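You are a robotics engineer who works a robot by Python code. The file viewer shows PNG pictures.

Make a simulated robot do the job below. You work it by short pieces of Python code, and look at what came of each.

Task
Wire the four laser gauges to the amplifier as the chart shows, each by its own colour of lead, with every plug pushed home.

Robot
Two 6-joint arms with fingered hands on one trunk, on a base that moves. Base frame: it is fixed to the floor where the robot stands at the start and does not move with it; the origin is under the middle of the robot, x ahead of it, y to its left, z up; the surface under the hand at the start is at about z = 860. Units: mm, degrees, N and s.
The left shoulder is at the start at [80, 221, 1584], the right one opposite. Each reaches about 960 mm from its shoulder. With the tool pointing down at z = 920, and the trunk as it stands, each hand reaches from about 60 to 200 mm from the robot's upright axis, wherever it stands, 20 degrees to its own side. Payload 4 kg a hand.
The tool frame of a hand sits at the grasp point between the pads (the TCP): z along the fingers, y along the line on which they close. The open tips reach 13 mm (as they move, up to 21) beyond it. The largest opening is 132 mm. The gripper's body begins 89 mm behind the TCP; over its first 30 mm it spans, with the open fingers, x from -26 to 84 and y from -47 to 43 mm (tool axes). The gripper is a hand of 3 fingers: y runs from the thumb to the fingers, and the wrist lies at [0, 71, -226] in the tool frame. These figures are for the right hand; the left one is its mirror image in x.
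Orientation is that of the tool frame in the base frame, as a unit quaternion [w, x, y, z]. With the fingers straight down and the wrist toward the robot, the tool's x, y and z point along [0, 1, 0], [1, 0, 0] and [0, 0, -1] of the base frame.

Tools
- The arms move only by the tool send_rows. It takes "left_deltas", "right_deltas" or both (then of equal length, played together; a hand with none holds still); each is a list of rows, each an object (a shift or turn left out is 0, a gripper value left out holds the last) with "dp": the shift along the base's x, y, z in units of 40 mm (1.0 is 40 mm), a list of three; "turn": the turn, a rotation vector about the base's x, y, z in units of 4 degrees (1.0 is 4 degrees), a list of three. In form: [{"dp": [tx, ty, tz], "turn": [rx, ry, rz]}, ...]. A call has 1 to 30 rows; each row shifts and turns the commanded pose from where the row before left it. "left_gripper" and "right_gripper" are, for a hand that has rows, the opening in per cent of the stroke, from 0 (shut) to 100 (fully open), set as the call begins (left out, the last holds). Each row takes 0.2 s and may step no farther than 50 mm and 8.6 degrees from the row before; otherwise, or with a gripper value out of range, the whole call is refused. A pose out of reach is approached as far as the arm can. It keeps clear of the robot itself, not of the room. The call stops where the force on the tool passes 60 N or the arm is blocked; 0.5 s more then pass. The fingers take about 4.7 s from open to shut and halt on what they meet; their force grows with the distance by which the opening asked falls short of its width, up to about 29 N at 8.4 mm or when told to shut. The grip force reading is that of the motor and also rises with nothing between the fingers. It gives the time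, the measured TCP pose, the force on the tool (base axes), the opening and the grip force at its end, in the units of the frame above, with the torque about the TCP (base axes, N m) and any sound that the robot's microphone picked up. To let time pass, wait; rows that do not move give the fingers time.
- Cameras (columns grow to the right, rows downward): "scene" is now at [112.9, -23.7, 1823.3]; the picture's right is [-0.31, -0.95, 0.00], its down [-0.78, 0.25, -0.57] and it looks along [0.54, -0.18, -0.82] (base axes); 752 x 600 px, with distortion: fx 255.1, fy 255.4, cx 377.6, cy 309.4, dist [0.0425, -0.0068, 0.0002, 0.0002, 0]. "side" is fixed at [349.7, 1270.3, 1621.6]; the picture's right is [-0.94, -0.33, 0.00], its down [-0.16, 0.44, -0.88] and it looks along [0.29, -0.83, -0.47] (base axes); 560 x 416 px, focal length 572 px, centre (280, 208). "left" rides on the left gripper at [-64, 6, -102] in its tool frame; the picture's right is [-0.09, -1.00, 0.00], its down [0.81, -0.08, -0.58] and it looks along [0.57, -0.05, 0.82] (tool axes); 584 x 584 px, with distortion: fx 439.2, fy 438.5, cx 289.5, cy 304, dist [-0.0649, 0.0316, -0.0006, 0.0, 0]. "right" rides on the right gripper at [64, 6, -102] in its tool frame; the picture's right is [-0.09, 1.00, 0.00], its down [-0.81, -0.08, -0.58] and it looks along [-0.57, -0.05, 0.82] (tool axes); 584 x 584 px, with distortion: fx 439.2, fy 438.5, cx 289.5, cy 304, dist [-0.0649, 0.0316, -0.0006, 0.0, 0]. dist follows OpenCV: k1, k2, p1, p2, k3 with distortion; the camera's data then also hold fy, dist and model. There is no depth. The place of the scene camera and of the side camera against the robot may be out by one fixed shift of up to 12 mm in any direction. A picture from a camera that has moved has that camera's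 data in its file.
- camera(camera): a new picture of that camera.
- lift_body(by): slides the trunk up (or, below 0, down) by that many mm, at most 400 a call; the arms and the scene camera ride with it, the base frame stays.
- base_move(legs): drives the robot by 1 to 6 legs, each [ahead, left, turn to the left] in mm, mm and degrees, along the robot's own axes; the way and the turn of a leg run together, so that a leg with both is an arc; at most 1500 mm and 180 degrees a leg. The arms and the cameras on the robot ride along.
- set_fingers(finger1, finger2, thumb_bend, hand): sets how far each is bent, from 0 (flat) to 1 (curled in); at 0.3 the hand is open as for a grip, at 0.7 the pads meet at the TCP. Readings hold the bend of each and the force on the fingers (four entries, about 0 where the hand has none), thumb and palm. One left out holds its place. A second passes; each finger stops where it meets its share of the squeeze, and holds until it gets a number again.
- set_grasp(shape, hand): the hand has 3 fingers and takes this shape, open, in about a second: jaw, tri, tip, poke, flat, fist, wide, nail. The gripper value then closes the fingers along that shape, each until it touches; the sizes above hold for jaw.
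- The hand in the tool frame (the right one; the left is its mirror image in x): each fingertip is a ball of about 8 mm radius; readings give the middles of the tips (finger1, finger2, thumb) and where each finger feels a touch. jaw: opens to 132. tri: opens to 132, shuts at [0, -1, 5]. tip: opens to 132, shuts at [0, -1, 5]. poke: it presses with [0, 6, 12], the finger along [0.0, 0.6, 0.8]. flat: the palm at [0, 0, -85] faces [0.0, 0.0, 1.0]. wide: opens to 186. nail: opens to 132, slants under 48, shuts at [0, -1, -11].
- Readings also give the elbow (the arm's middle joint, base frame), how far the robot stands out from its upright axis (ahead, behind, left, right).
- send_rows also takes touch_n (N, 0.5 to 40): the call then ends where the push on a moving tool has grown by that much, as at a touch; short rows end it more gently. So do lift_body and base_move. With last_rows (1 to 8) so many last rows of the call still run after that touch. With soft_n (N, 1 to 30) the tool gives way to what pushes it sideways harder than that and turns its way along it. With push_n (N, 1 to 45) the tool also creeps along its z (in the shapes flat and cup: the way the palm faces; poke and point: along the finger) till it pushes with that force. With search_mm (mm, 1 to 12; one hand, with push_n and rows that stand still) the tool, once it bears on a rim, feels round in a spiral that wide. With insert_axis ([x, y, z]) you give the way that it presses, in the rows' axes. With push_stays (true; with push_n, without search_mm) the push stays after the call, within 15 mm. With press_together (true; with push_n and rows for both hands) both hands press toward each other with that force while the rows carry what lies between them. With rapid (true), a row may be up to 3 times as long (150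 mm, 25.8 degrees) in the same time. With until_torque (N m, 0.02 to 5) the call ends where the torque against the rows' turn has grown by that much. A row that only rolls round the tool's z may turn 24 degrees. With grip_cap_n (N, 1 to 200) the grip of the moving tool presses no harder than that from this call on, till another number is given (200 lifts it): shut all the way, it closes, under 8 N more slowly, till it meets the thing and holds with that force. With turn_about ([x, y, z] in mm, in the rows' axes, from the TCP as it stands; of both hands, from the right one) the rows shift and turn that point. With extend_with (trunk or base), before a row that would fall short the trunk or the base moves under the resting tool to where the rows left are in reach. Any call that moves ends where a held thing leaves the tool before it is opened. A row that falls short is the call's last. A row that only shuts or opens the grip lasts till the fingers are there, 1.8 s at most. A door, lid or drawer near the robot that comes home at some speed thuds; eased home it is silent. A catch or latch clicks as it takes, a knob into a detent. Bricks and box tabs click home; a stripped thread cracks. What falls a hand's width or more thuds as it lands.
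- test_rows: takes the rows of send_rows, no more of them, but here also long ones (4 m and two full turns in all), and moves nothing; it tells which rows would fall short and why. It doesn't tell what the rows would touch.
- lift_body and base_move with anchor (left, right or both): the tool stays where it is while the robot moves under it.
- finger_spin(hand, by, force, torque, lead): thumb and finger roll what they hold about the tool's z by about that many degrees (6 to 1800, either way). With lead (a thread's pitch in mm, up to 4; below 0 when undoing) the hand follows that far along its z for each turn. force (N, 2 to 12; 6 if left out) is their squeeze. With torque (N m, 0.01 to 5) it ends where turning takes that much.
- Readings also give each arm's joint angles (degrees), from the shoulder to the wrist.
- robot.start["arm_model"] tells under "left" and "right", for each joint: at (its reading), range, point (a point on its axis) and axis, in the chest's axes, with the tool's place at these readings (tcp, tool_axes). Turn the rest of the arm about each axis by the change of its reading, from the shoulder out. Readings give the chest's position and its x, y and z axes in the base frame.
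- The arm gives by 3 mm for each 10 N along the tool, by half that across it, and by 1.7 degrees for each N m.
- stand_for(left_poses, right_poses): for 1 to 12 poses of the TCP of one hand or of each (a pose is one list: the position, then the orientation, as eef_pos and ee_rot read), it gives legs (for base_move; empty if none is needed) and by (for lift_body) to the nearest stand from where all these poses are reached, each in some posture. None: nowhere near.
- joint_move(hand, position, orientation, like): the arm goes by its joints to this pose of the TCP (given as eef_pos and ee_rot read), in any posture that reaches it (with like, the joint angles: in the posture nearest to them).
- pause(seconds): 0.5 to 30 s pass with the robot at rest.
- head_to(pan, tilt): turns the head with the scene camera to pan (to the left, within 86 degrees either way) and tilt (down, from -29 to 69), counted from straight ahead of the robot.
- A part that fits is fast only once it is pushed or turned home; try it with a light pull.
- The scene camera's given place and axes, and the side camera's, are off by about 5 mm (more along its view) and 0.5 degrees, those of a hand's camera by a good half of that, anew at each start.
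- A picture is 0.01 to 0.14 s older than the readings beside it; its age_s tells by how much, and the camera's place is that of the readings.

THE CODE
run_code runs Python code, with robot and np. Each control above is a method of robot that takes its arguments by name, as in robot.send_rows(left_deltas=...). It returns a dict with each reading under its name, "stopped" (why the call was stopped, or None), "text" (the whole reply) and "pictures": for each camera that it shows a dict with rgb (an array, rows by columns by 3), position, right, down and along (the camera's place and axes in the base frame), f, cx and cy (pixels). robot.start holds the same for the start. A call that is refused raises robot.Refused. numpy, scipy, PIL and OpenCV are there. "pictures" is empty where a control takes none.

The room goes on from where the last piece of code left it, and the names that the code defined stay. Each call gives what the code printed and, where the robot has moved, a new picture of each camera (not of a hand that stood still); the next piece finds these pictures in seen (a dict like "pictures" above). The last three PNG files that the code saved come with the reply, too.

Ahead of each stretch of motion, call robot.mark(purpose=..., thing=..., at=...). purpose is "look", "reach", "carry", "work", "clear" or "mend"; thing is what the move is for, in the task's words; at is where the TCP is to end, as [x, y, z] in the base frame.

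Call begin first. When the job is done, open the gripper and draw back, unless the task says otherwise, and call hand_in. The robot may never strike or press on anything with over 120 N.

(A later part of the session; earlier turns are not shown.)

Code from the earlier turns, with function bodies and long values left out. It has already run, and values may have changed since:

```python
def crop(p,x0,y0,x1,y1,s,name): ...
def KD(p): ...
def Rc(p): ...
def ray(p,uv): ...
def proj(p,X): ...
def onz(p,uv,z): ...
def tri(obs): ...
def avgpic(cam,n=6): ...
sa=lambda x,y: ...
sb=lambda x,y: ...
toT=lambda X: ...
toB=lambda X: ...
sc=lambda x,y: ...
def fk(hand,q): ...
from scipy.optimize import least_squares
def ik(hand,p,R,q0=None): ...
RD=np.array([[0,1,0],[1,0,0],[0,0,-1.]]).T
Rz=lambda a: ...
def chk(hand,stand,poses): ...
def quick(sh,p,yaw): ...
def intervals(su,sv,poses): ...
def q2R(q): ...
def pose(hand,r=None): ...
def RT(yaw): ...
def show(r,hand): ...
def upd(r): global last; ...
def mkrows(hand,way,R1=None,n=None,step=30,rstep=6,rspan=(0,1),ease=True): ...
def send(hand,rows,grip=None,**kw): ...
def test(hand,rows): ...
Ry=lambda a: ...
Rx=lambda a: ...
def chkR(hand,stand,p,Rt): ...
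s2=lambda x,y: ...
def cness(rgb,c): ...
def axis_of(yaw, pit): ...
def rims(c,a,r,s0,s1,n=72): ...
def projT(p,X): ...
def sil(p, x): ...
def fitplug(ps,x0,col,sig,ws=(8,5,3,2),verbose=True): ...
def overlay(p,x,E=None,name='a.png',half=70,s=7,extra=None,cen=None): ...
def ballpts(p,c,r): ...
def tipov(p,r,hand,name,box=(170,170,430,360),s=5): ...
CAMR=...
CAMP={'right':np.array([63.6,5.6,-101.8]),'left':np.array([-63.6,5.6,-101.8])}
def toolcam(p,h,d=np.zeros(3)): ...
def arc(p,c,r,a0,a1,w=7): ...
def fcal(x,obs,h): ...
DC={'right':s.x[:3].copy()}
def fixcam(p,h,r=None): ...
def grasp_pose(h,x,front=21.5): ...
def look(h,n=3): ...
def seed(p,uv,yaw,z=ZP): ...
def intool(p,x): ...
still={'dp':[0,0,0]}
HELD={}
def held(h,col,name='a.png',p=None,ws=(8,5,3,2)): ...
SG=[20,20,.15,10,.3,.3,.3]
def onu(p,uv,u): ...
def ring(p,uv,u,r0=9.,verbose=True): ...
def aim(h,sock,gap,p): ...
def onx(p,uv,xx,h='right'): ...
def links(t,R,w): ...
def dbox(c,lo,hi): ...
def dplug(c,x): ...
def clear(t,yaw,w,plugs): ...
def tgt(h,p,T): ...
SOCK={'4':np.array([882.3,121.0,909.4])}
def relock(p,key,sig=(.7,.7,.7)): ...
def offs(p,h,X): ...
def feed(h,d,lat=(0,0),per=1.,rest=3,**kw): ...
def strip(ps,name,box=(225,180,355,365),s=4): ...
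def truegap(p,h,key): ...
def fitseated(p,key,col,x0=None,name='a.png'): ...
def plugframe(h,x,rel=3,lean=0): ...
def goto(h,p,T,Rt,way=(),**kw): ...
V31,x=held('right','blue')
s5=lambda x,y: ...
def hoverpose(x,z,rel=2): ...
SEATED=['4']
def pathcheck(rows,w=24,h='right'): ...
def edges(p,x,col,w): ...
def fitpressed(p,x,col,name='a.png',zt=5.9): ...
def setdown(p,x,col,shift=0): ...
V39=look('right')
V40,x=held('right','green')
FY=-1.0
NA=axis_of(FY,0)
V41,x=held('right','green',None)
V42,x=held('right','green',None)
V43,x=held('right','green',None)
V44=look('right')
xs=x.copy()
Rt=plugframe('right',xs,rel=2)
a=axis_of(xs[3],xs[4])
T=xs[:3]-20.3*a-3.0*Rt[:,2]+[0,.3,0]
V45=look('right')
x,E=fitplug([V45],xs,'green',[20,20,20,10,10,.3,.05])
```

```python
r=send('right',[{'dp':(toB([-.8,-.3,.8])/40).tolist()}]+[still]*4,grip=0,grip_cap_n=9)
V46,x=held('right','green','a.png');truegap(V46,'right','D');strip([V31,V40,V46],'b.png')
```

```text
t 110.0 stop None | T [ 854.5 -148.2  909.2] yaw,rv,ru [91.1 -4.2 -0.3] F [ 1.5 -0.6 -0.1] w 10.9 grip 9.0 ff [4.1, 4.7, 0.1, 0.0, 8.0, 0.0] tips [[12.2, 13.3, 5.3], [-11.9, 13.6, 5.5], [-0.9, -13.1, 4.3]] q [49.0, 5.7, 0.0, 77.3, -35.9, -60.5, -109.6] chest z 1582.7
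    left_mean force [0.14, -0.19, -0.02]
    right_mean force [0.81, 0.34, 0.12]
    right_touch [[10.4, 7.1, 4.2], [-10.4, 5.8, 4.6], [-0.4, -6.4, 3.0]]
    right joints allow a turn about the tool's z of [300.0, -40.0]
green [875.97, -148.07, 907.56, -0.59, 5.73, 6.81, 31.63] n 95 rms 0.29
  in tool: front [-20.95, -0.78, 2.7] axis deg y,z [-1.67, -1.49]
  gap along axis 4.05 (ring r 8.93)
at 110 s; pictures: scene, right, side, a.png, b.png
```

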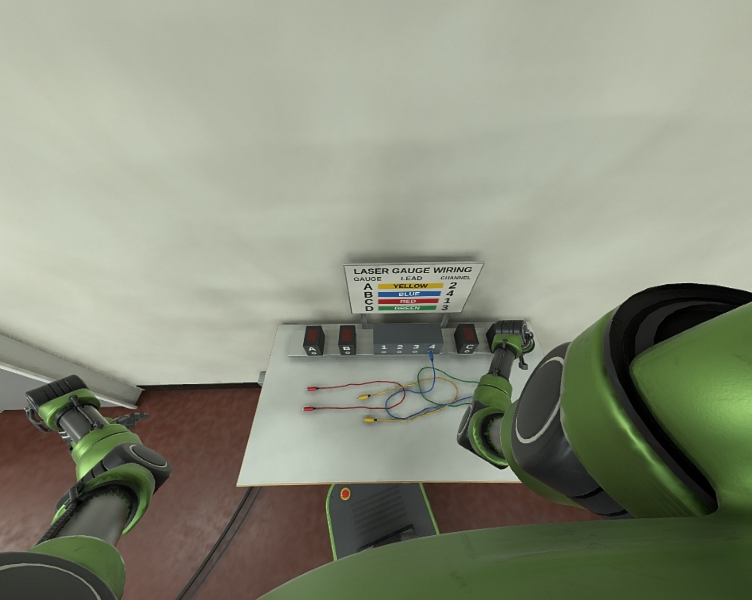

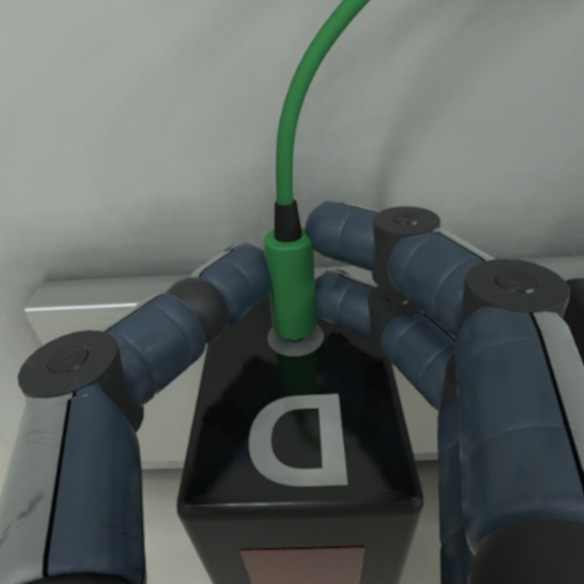

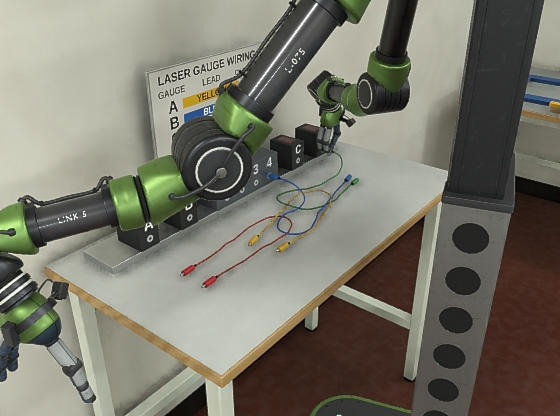

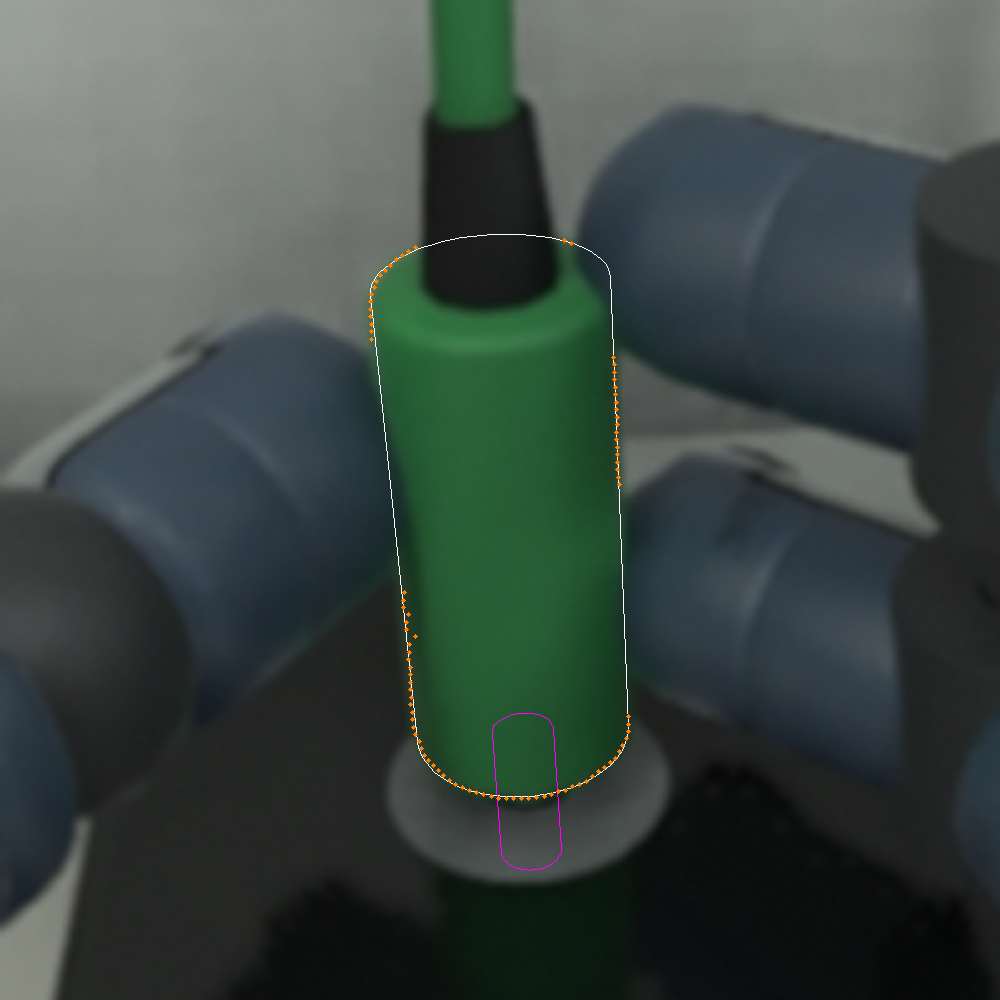

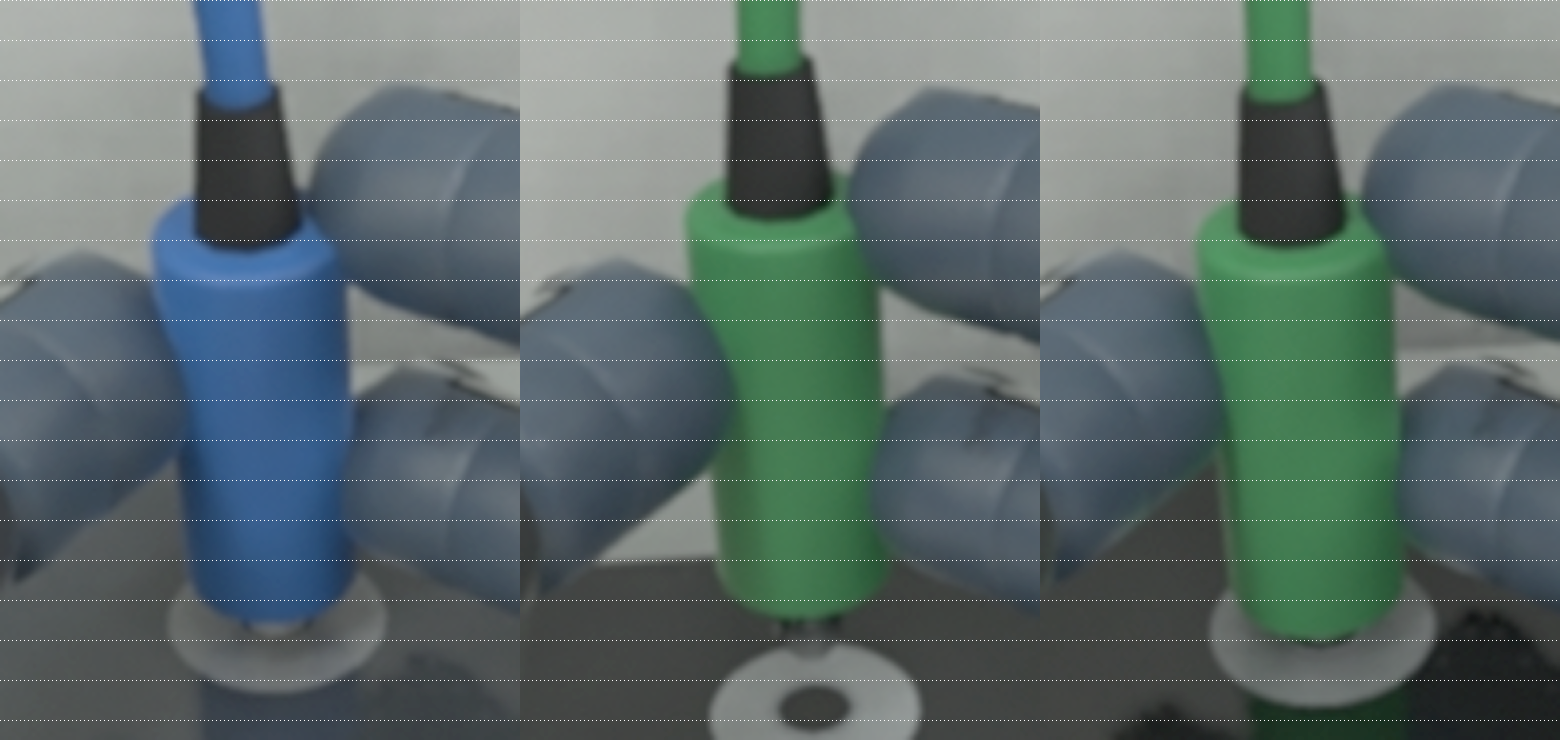

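```python
f,a=HELD['right'];X=toT(V46['t']+V46['R']@(f+4.3*a))
t,R=aim('right',X,2.3,V46)
robot.mark(purpose='work',thing='push the green plug home in gauge D',at=(t+toB(2.3*NA)).tolist())
r=send('right',mkrows('right',[t],R,n=5)+[{'dp':(toB(NA)/40).tolist()}]*5+[still]*3,grip_cap_n=15)
print(toT(r['right_mean force']))
V47,x=held('right','green',None);truegap(V47,'right','D');strip([V45,V46,V47],'b.png')
```

```text
t 112.7 stop None | T [ 856.3 -149.   911.8] yaw,rv,ru [90.7  2.  -0.1] F [-10.8  -0.   -0.2] w 9.9 grip 15.2 ff [7.6, 7.2, 0.0, 0.0, 14.3, 0.1] tips [[12.2, 13.3, 5.3], [-12.2, 12.3, 4.3], [0.3, -13.3, 3.4]] q [47.1, 9.6, 0.0, 72.8, -38.2, -66.0, -110.6] chest z 1583.7
    left_mean force [0.04, 0.13, 0.02]
    right_mean force [-10.31, 4.29, -0.37]
    right_touch [[10.7, 8.1, 4.9], [-10.5, 7.4, 5.0], [-0.2, -7.3, 3.1]]
    right joints allow a turn about the tool's z of [300.0, -40.0]
[-11.1   0.9  -0.4]
green [876.03, -148.81, 907.61, -1.15, -0.48, 6.81, 31.61] n 94 rms 0.27
  in tool: front [-20.1, -0.7, 2.74] axis deg y,z [-1.94, -1.45]
  gap along axis 3.43 (ring r 8.92)
at 113 s; pictures: scene, right, side, b.png
```

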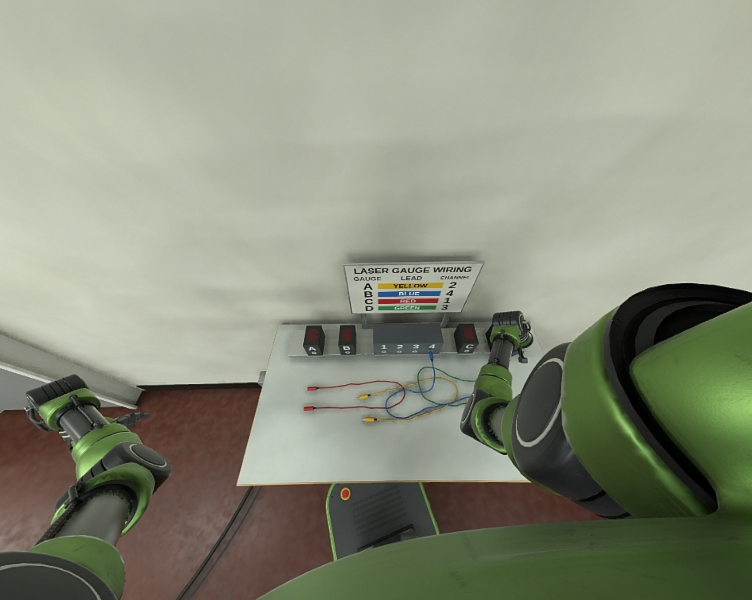

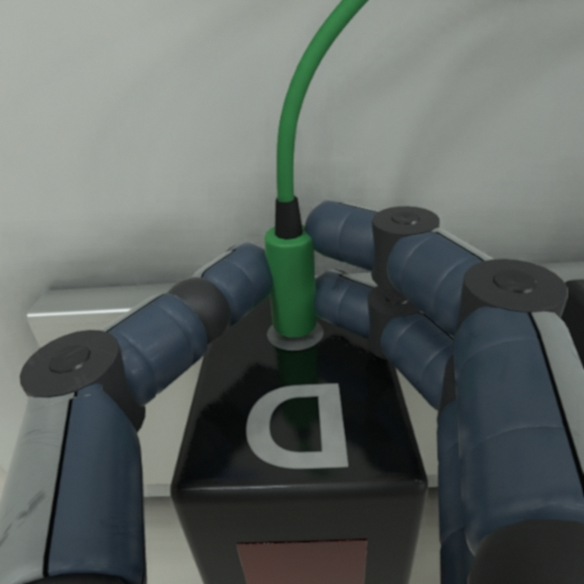

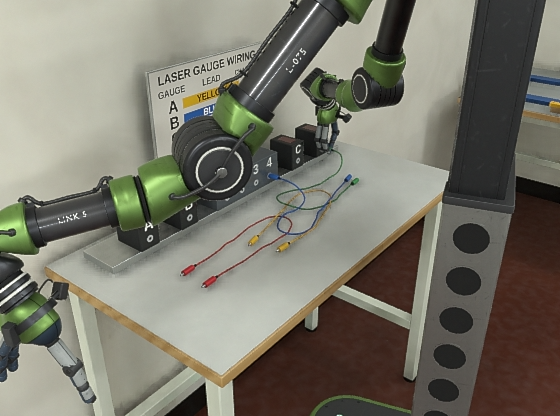

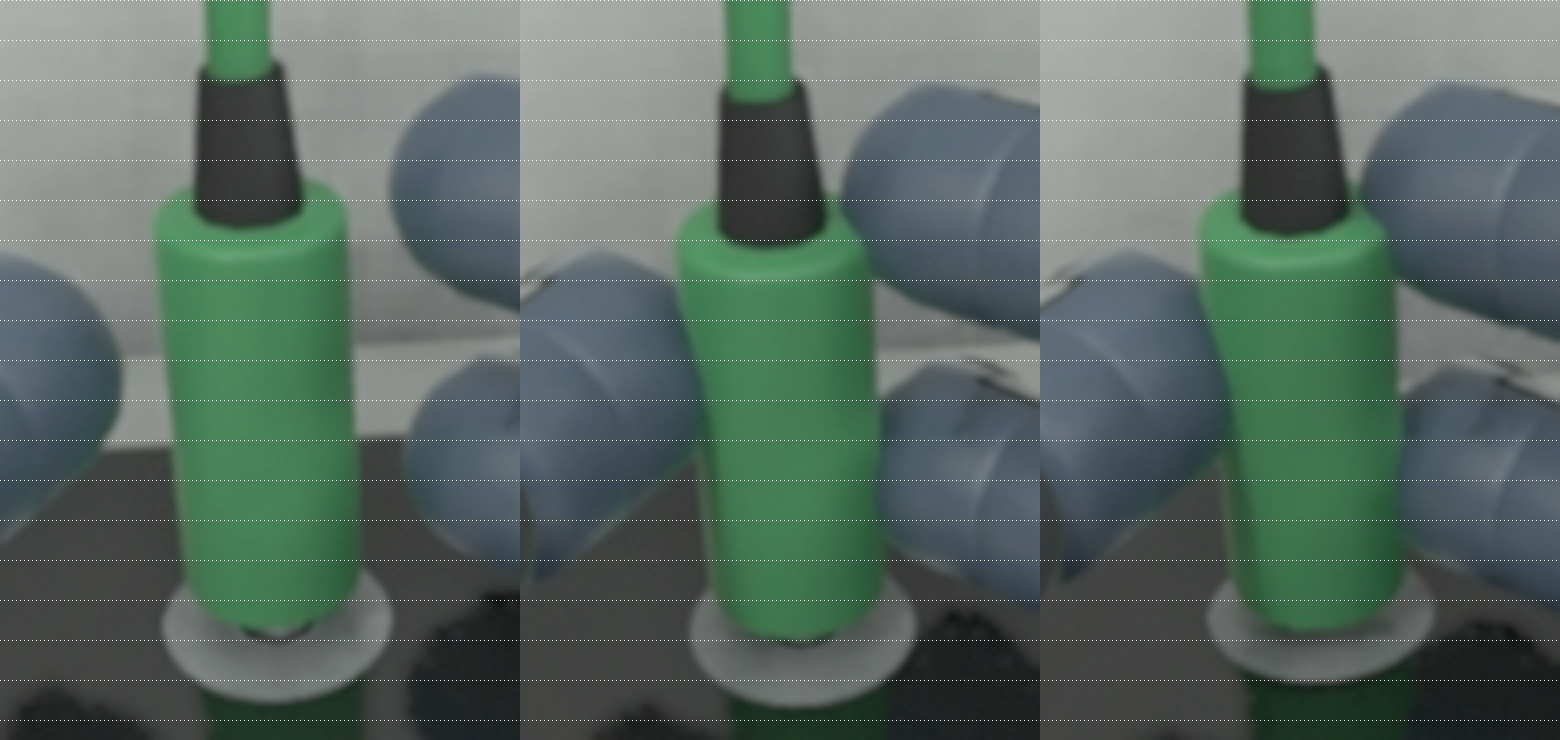

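```python
r=feed('right',4,(0,0),per=1,touch_n=6)
V48,x=held('right','green',None);truegap(V48,'right','D');strip([V46,V47,V48],'b.png')
```

```text
t 114.3 stop None | T [ 861.2 -148.6  911.6] yaw,rv,ru [90.7  1.8 -0.1] F [-10.7  -1.4  -0.1] w 9.9 grip 14.6 ff [7.4, 7.1, 0.1, 0.1, 15.3, 0.0] tips [[12.2, 13.3, 5.3], [-12.2, 12.3, 4.3], [0.3, -13.3, 3.4]] q [46.8, 10.1, 0.0, 72.1, -38.4, -66.0, -110.1] chest z 1583.7
    left_mean force [0.41, -0.23, 0.12]
    right_mean force [-10.05, 2.48, -0.52]
    right_touch [[10.9, 7.5, 5.2], [-10.9, 7.3, 4.6], [-0.2, -7.1, 2.7]]
    right joints allow a turn about the tool's z of [300.0, -40.0]
    heard snap
  mean F (bench) [-10.32, -0.75, -0.52]
green [880.18, -148.09, 907.43, -1.89, -0.48, 6.8, 31.67] n 93 rms 0.18
  in tool: front [-20.13, -1.09, 2.74] axis deg y,z [-2.63, -1.43]
  gap along axis -0.30 (ring r 8.99)
at 114 s; pictures: scene, right, side, b.png
```

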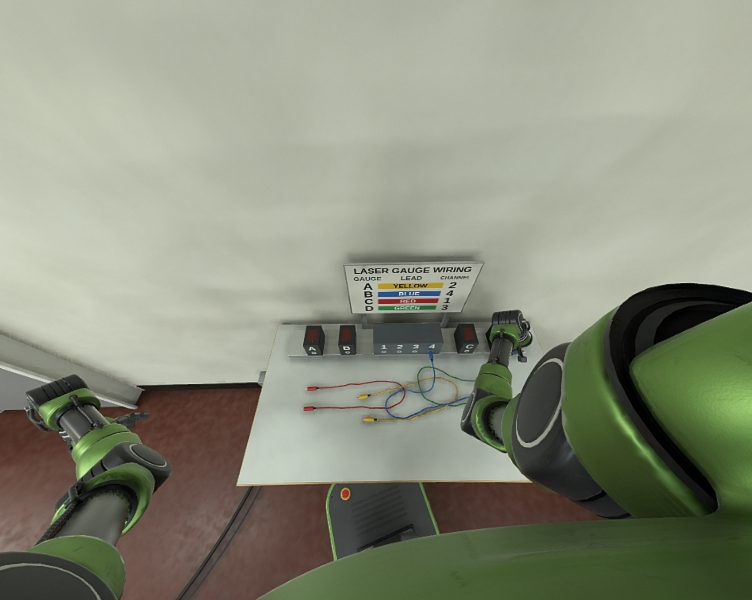

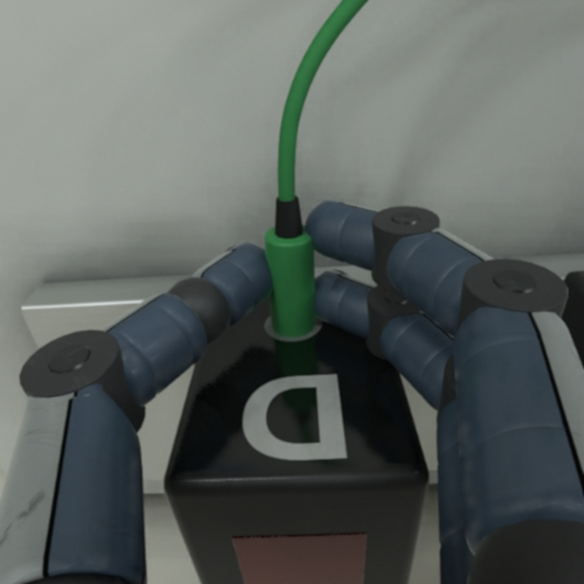

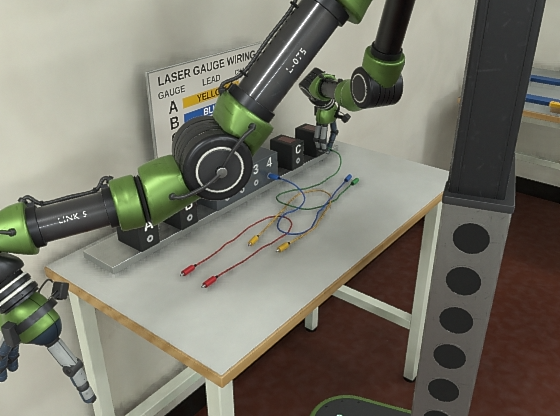

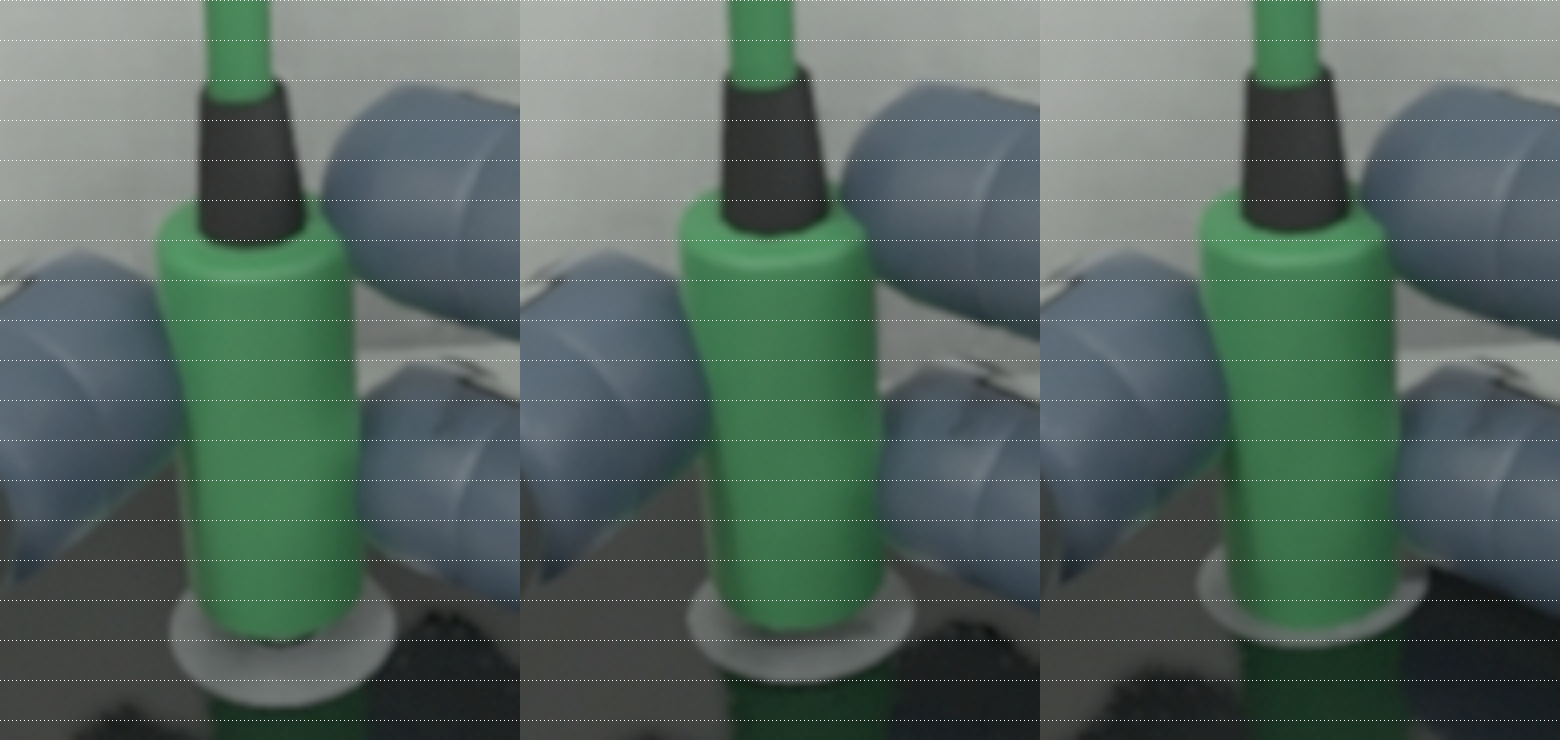

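```python
r=feed('right',-7.5,(0,0),per=2)
V49,x=held('right','green',None);truegap(V49,'right','D')
# refined calibration
DC['right']=DC['right']+2.2*CAMR['right'][:,2]
for k in SOCK:
    v=SOCK[k][1];SOCK[k]=np.array([883.6+.015*(v-121),v,907.6])
RP_,LP_=6.9,32.1
def held(h,col,name='a.png',p=None,ws=(8,5,3,2)):
    p=p or look(h);f,a=HELD[h];F=toT(p['t']+p['R']@f);A=toT(p['R']@a)
    x0=np.r_[F,np.degrees(np.arctan2(A[1],A[0])),np.degrees(np.arcsin(A[2])),RP_,LP_]
    x,E=fitplug([p],x0,col,SG,ws=ws);HELD[h]=intool(p,x)
    if name: overlay(p,x,E[0],name,100,5)
    return p,x
def recal(p):
    q=dict(p);q['position']=p['t']+p['R']@(CAMP['right']+DC['right']);return q
q=recal(V39);xg2,_=fitplug([q],seed(q,(66,288),-90),'green',[50,50,.01,20,.01,.3,.1],ws=(12,8,5,3,2))
xb2,_=fitplug([q],seed(q,(172,322),-80),'blue',[50,50,.01,20,.01,.3,.1],ws=(12,8,5,3,2))
def overview():
    global S5,D5
    S5=avgpic('scene',6);crop(S5,280,310,540,470,5,'a.png')
    D5=avgpic('side',6);crop(D5,160,130,390,310,6,'b.png')
overview()
```

```text
t 115.8 stop None | T [ 858.7 -148.2  911.9] yaw,rv,ru [90.9  1.4 -0.2] F [ 1.4  1.2 -3.1] w 9.9 grip 15.4 ff [6.6, 7.9, 0.0, 0.1, 13.3, 0.0] tips [[12.2, 13.3, 5.3], [-12.2, 12.3, 4.3], [0.3, -13.3, 3.4]] q [47.2, 9.3, 0.0, 73.4, -38.0, -65.7, -110.6] chest z 1583.7
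    left_mean force [0.0, -0.13, -0.35]
    right_mean force [1.08, 0.36, -3.42]
    right_touch [[9.3, 8.1, 4.8], [-11.1, 7.3, 4.8], [0.2, -5.7, 3.7]]
    right joints allow a turn about the tool's z of [300.0, -40.0]
  mean F (bench) [0.92, 0.68, -3.42]
green [879.12, -148.53, 908.29, -1.12, 0.0, 6.77, 31.42] n 94 rms 0.24
  in tool: front [-20.55, -0.7, 2.75] axis deg y,z [-1.97, -1.39]
  gap along axis -0.40 (ring r 9.05)
green [706.08, -77.56, 867.0, -90.48, 0.0, 6.85, 31.7] n 130 rms 0.29
blue [738.08, -97.99, 867.0, -79.46, -0.0, 6.72, 31.65] n 53 rms 0.29
at 116 s; pictures: scene, side, a.png, b.png
```

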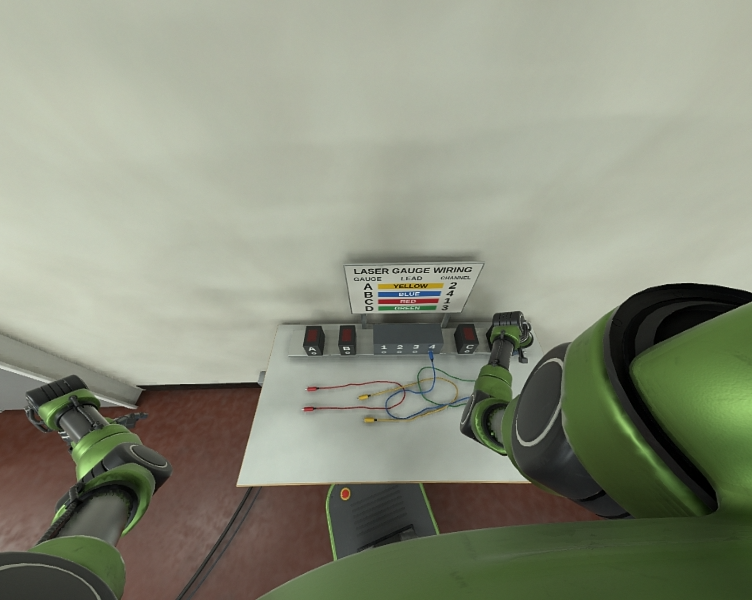

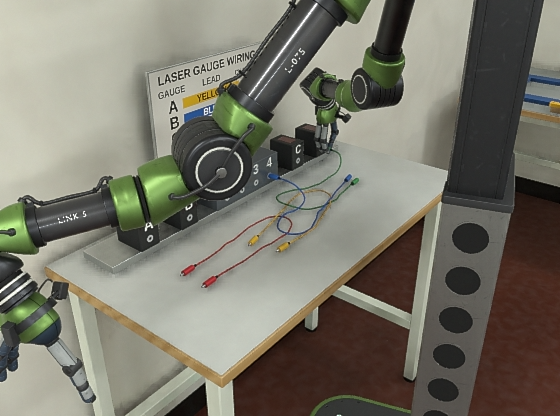

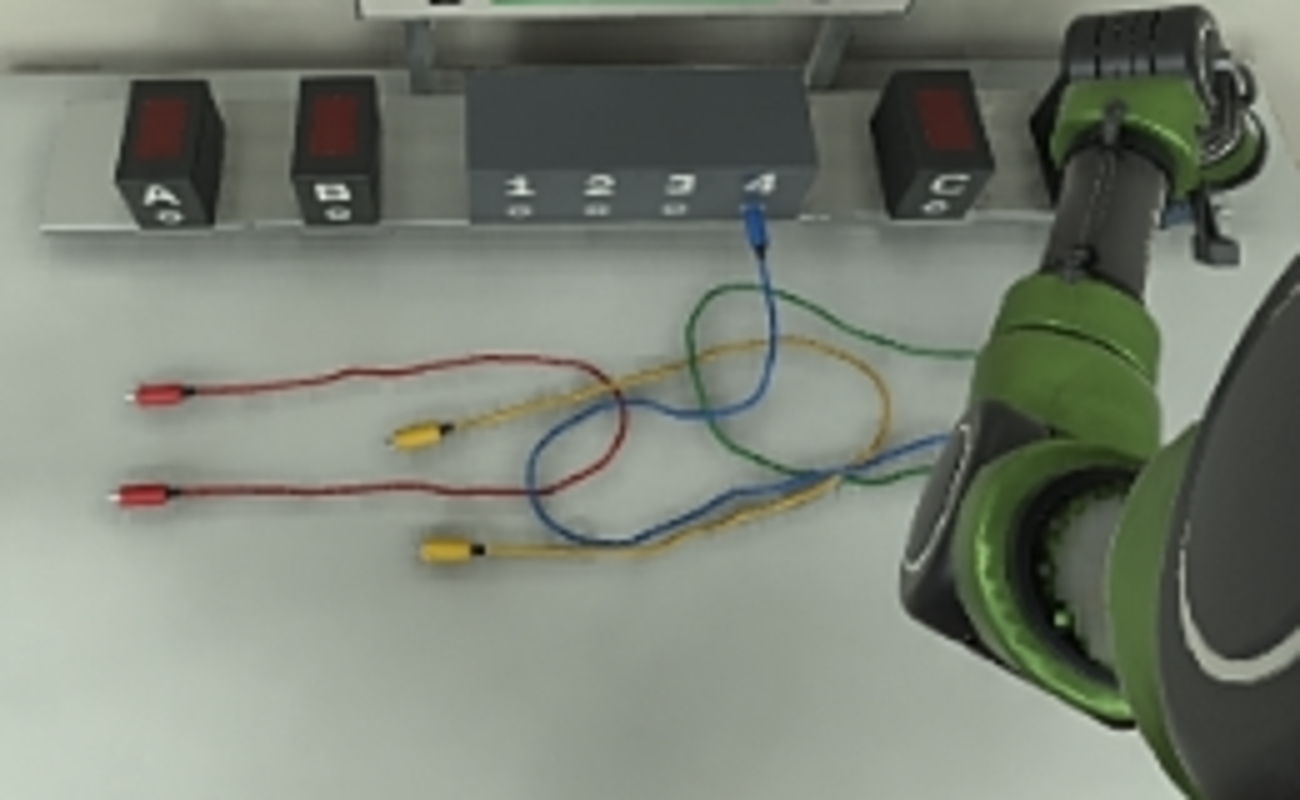

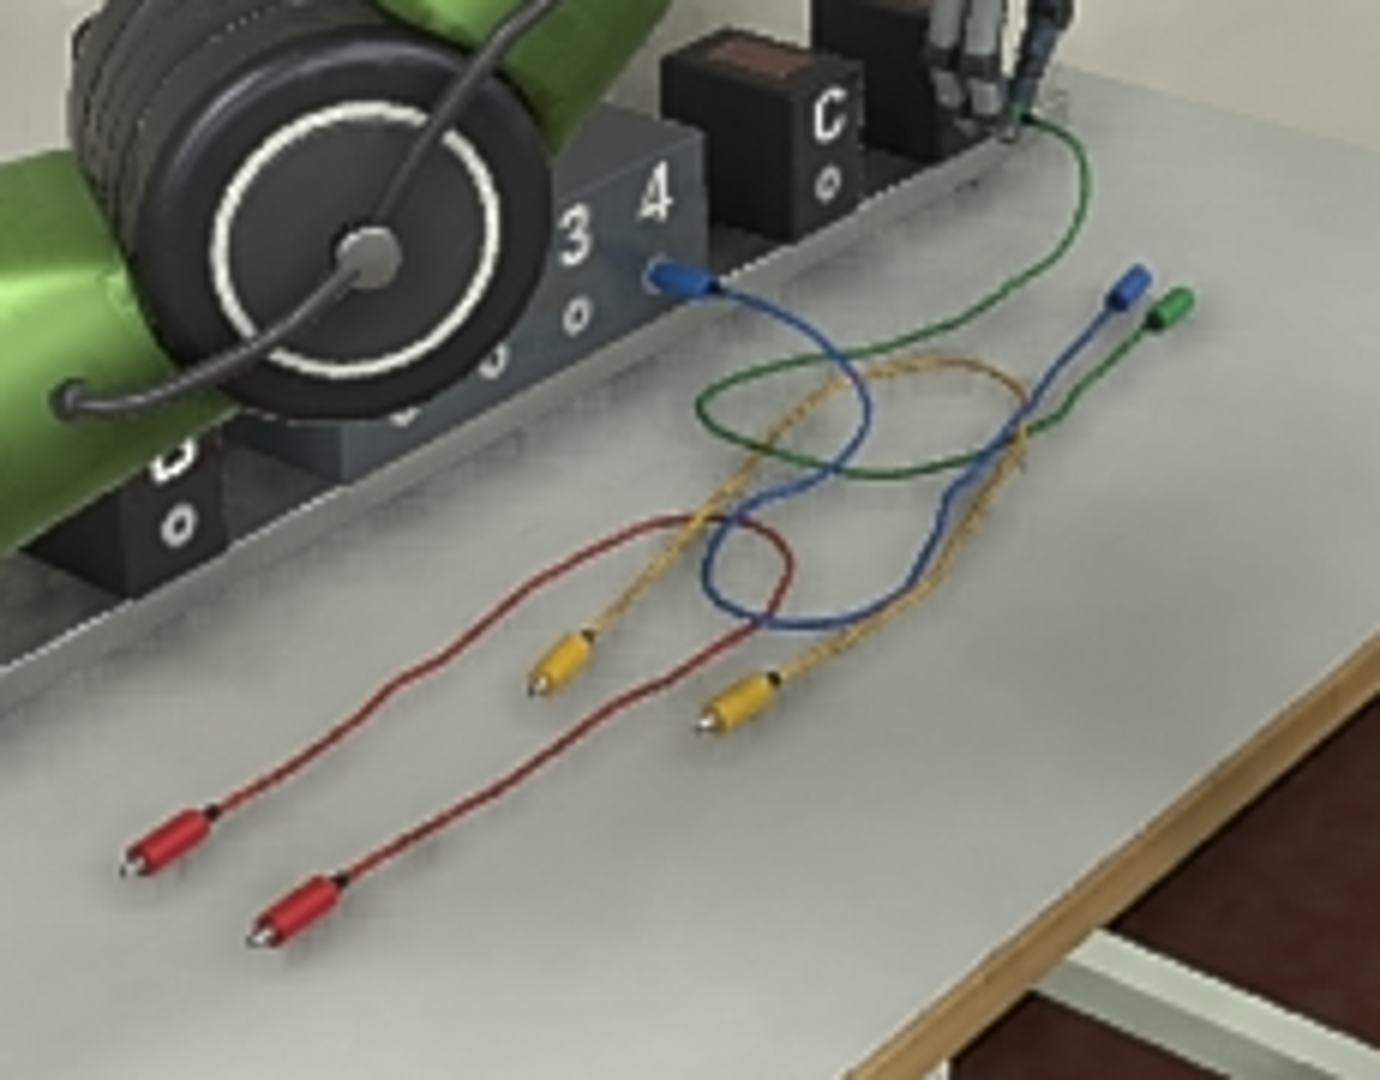

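```python
SEATED.append('D')
def sceneplug(S_,rear,front,bias=(11,3.5,0)):
    a=toT(onz(S_,s5(*rear),867));b=toT(onz(S_,s5(*front),867));d=b-a;yaw=np.degrees(np.arctan2(d[1],d[0]))
    x=np.r_[(a+b)/2-bias+16*axis_of(yaw,0),yaw,0,7.,32.];print(x);return x
xy1=sceneplug(S5,(440,431),(394,441))
g,yaw=hoverpose(xy1,896);print(g,yaw)
p0=toT(pose('right')[0])
rows=mkrows('right',[toB(p0+[-22,0,32]),toB((770,100,945)),toB((730,345,925)),toB(g)],RT(yaw),step=38,rstep=8,rspan=(.1,.95));print(len(rows));pathcheck(rows);test('right',rows)
```

```text
[723.8 396.4 867.  101.    0.    7.   32. ]
[727.7 376.1 896. ] 192.99629735201685
23
clear boxes [  3   8  17  28  39  45  54  54  58  63  71  69  71  74  77  81  85  90  94  99 103 103 102] 
 plugs [  5   7  12  17  27  46  69  96  94  80  74  64  66  84 111 142 172 189 200 207 211 214 215]
every row is in reach
right fingertips at the last pose, as now bent (base frame): [[793.0, 122.0, 891.0], [796.0, 146.0, 891.0], [820.0, 132.0, 893.0]]
at 116 s; pictures: scene, side
```

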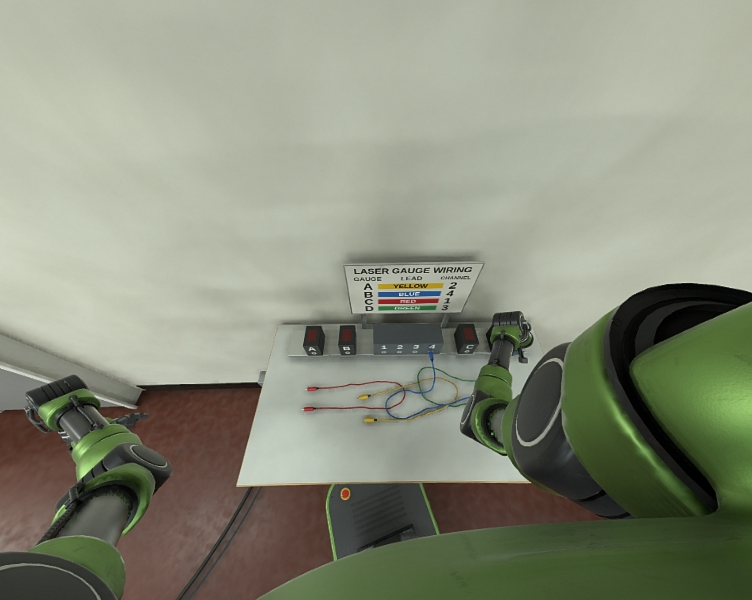

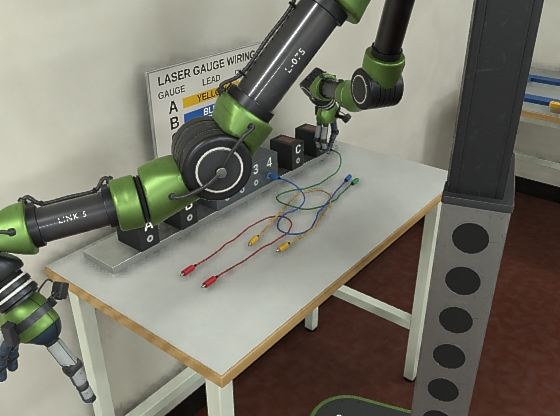

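```python
r=feed('right',-2,(0,-1.2),per=1,rest=2)
V49,x=held('right','green',None);gp=truegap(V49,'right','D')
def release(thing):
    robot.mark(purpose='clear',thing=thing,at=(pose('right')[0]+toB([-22,0,32])).tolist())
    send('right',[still]*2,grip=22);return look('right')
def fittable(p,x,col,name='a.png'):
    x,E=fitplug([p],x,col,[50,50,.01,20,.01,.3,.5],ws=(20,14,10,8,5,3,2));intool(p,x);overlay(p,x,E[0],name,100,5);return x
if gp<.8:
    V50=release('green plug in gauge D');p0=toT(V50['t'])
    robot.mark(purpose='reach',thing='plug of the yellow lead',at=toB((g[0],g[1],872)).tolist())
    r=send('right',goto('right',V50,g,Rz(yaw)@RD,[p0+[-22,0,32],(770,100,945),(730,345,925)],step=38,rstep=8,rspan=(.1,.95)))
    V51=look('right');xy1=fittable(V51,xy1,'yellow')
```

```text
t 116.7 stop None | T [ 858.4 -148.1  911.7] yaw,rv,ru [90.8  1.1 -0.4] F [ 5.4  0.2 -1.4] w 10.0 grip 14.9 ff [6.4, 7.7, 0.0, 0.0, 13.9, 0.1] tips [[12.2, 13.3, 5.3], [-12.2, 12.3, 4.3], [0.3, -13.3, 3.4]] q [47.2, 9.0, 0.0, 73.8, -38.0, -65.5, -110.5] chest z 1583.9
    left_mean force [0.13, -0.02, 0.14]
    right_mean force [5.23, -1.27, -2.21]
    right_touch [[9.9, 7.9, 5.4], [-11.0, 6.7, 4.1], [0.4, -7.1, 2.7]]
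    right joints allow a turn about the tool's z of [300.0, -40.0]
  mean F (bench) [5.37, 0.41, -2.21]
green [878.88, -148.59, 908.77, -1.43, 0.24, 6.67, 32.08] n 87 rms 0.24
  in tool: front [-20.87, -0.85, 2.75] axis deg y,z [-2.17, -1.36]
  gap along axis -0.43 (ring r 9.27)
t 119.0 stop None | T [ 858.4 -147.3  913. ] yaw,rv,ru [90.8  1.2 -0.4] F [-0.2  0.5 -0.8] w 21.9 grip 0.0 ff [0.1, 0.0, 0.0, 0.1, 0.1, 0.0] tips [[11.7, 18.8, 4.9], [-12.3, 19.2, 5.6], [0.4, -19.7, 4.3]] q [47.1, 9.2, 0.0, 73.6, -38.1, -65.6, -110.4] chest z 1582.4
    left_mean force [0.17, 0.13, -0.06]
    right_mean force [0.7, 0.12, -0.69]
    right joints allow a turn about the tool's z of [300.0, -40.0]
t 124.2 stop None | T [726.4 374.3 896.5] yaw,rv,ru [-166.9    0.2   -0.4] F [-0.4 -0.5 -0.5] w 22.2 grip 0.0 ff [0.1, 0.0, 0.1, 0.2, 0.1, 0.0] tips [[11.7, 18.8, 4.9], [-12.3, 19.2, 5.6], [0.4, -19.7, 4.3]] q [-35.2, -14.3, 0.0, 95.8, -30.7, -53.0, -128.4] chest z 1583.3
    right joints allow a turn about the tool's z of [110.0, -20.0]
yellow [728.24, 397.28, 867.0, 102.47, -0.0, 6.83, 31.41] n 151 rms 0.15
  in tool: front [-22.27, -7.79, 28.72] axis deg y,z [-0.61, -0.42]
at 124 s; pictures: scene, right, side, a.png
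```

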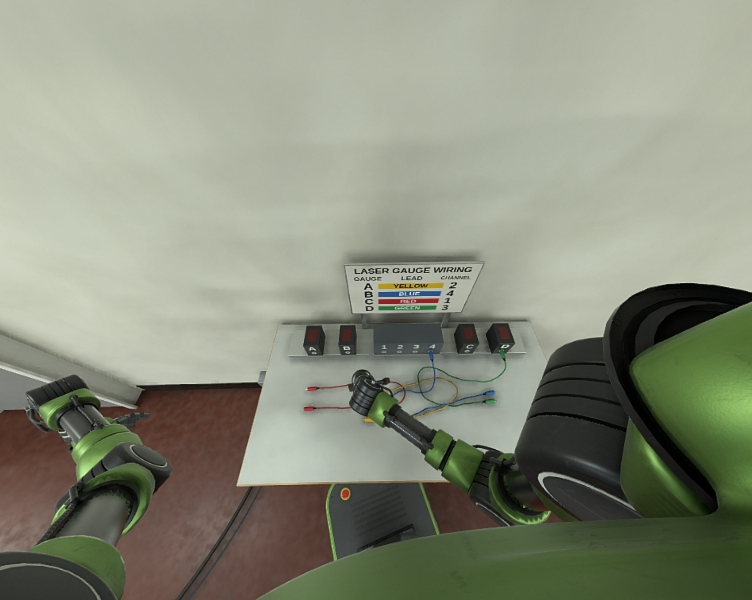

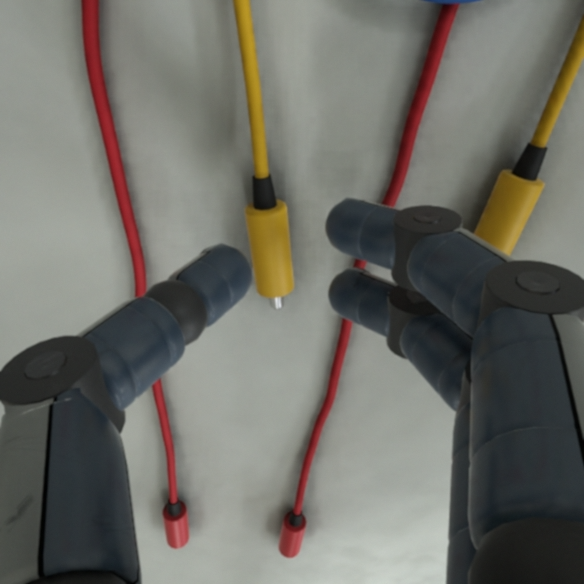

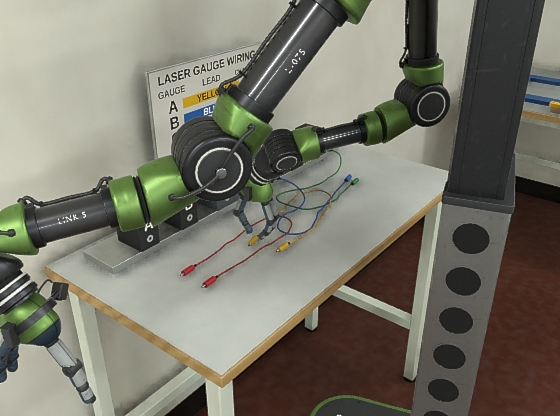

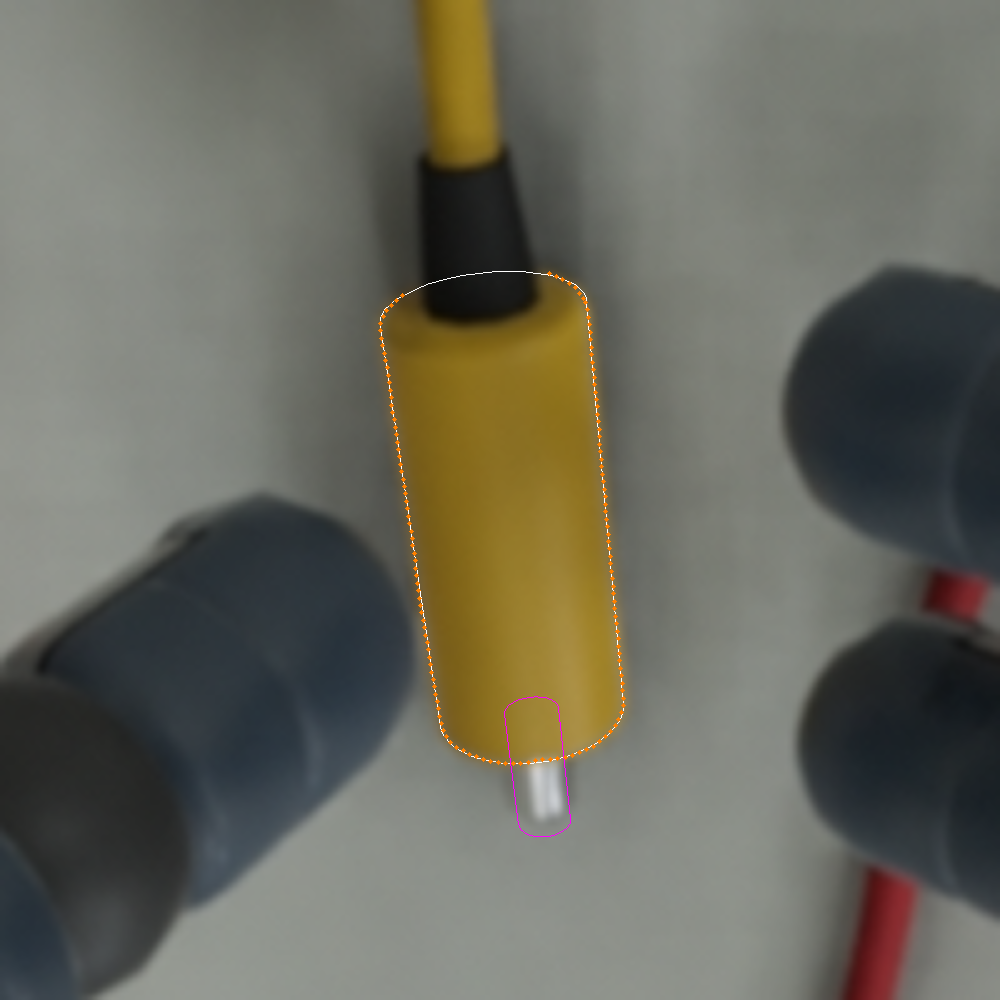

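```python
DC['right']=DC['right']-1.3*CAMR['right'][:,2];ZP=866.3;RP_,LP_=6.82,31.8
for k in SOCK:
    v=SOCK[k][1];SOCK[k]=np.array([883.1+.016*(v-121),v,908.4])
def relock(p,key,sig=(.9,1.,.7)):
    s0=SOCK[key];c,rr,uv=ring(p,projT(p,s0),s0[0],verbose=False);c,rr,uv=ring(p,uv,s0[0])
    o=toT(p['position']);d=c-o;r0=9.15 if key in 'ABCD' else 9.0
    s=least_squares(lambda k:np.r_[(o+k[0]*d-s0)/sig,(k[0]*rr-r0)/.08],[1.]);X=o+s.x[0]*d
    print('  socket here',np.round(X,2).tolist());return X
V51=recal(V51);xy1[2]=ZP;xy1=fittable(V51,xy1,'yellow')
xr1,_=fitplug([V51],seed(V51,(177,527),90,ZP),'red',[50,50,.01,20,.01,.3,.5]);xr2,_=fitplug([V51],seed(V51,(292,537),90,ZP),'red',[50,50,.01,20,.01,.3,.5])
def setdown(p,x,col,shift=0,zc=870.):
    g,yaw=hoverpose(x,zc);g=g+shift*(Rz(yaw)@[1,0,0])
    g1=g.copy();g1[2]=max(880,toT(p['t'])[2]-8)
    r=send('right',goto('right',p,g,Rz(yaw)@RD,[g1],n=8,rspan=(0,.5))+[still]*2)
    q=look('right');return q,fitpressed(q,x,col,zt=np.clip(toT(q['t'])[2]-866.6,5.4,8))
V52,x=setdown(V51,xy1,'yellow',.5)
```

```text
yellow [728.26, 397.63, 866.3, 102.48, -0.0, 6.92, 31.66] n 152 rms 0.15
  in tool: front [-22.62, -7.89, 29.41] axis deg y,z [-0.6, -0.42]
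red [767.18, 590.14, 866.3, 92.61, -0.0, 6.82, 31.66] n 64 rms 0.17
red [696.55, 592.27, 866.3, 91.69, -0.0, 6.93, 31.7] n 61 rms 0.18
t 126.4 stop None | T [732.9 378.5 874.7] yaw,rv,ru [-165.7   -0.4    0.2] F [ 0.2 -4.  14.6] w 22.9 grip 0.1 ff [4.8, 3.2, 0.1, 0.0, 6.5, 0.1] tips [[11.7, 18.8, 4.9], [-11.6, 19.3, 4.7], [0.2, -18.8, 3.5]] q [-34.3, -12.6, 0.0, 90.3, -31.6, -48.0, -127.7] chest z 1583.5
    left_mean force [-0.13, 0.12, 0.08]
    right_mean force [-1.6, -3.5, 14.42]
    right_touch [[12.5, 17.7, 14.5], [-11.8, 17.8, 14.5], [1.1, -20.3, 14.1]]
    right joints allow a turn about the tool's z of [320.0, -20.0]
yellow [727.34, 398.37, 866.6, 102.48, -0.0, 6.94, 31.87] n 171 rms 0.13
  in tool: front [-20.57, -0.08, 7.54] axis deg y,z [-1.77, 0.02]
at 126 s; pictures: scene, right, side, a.png
```

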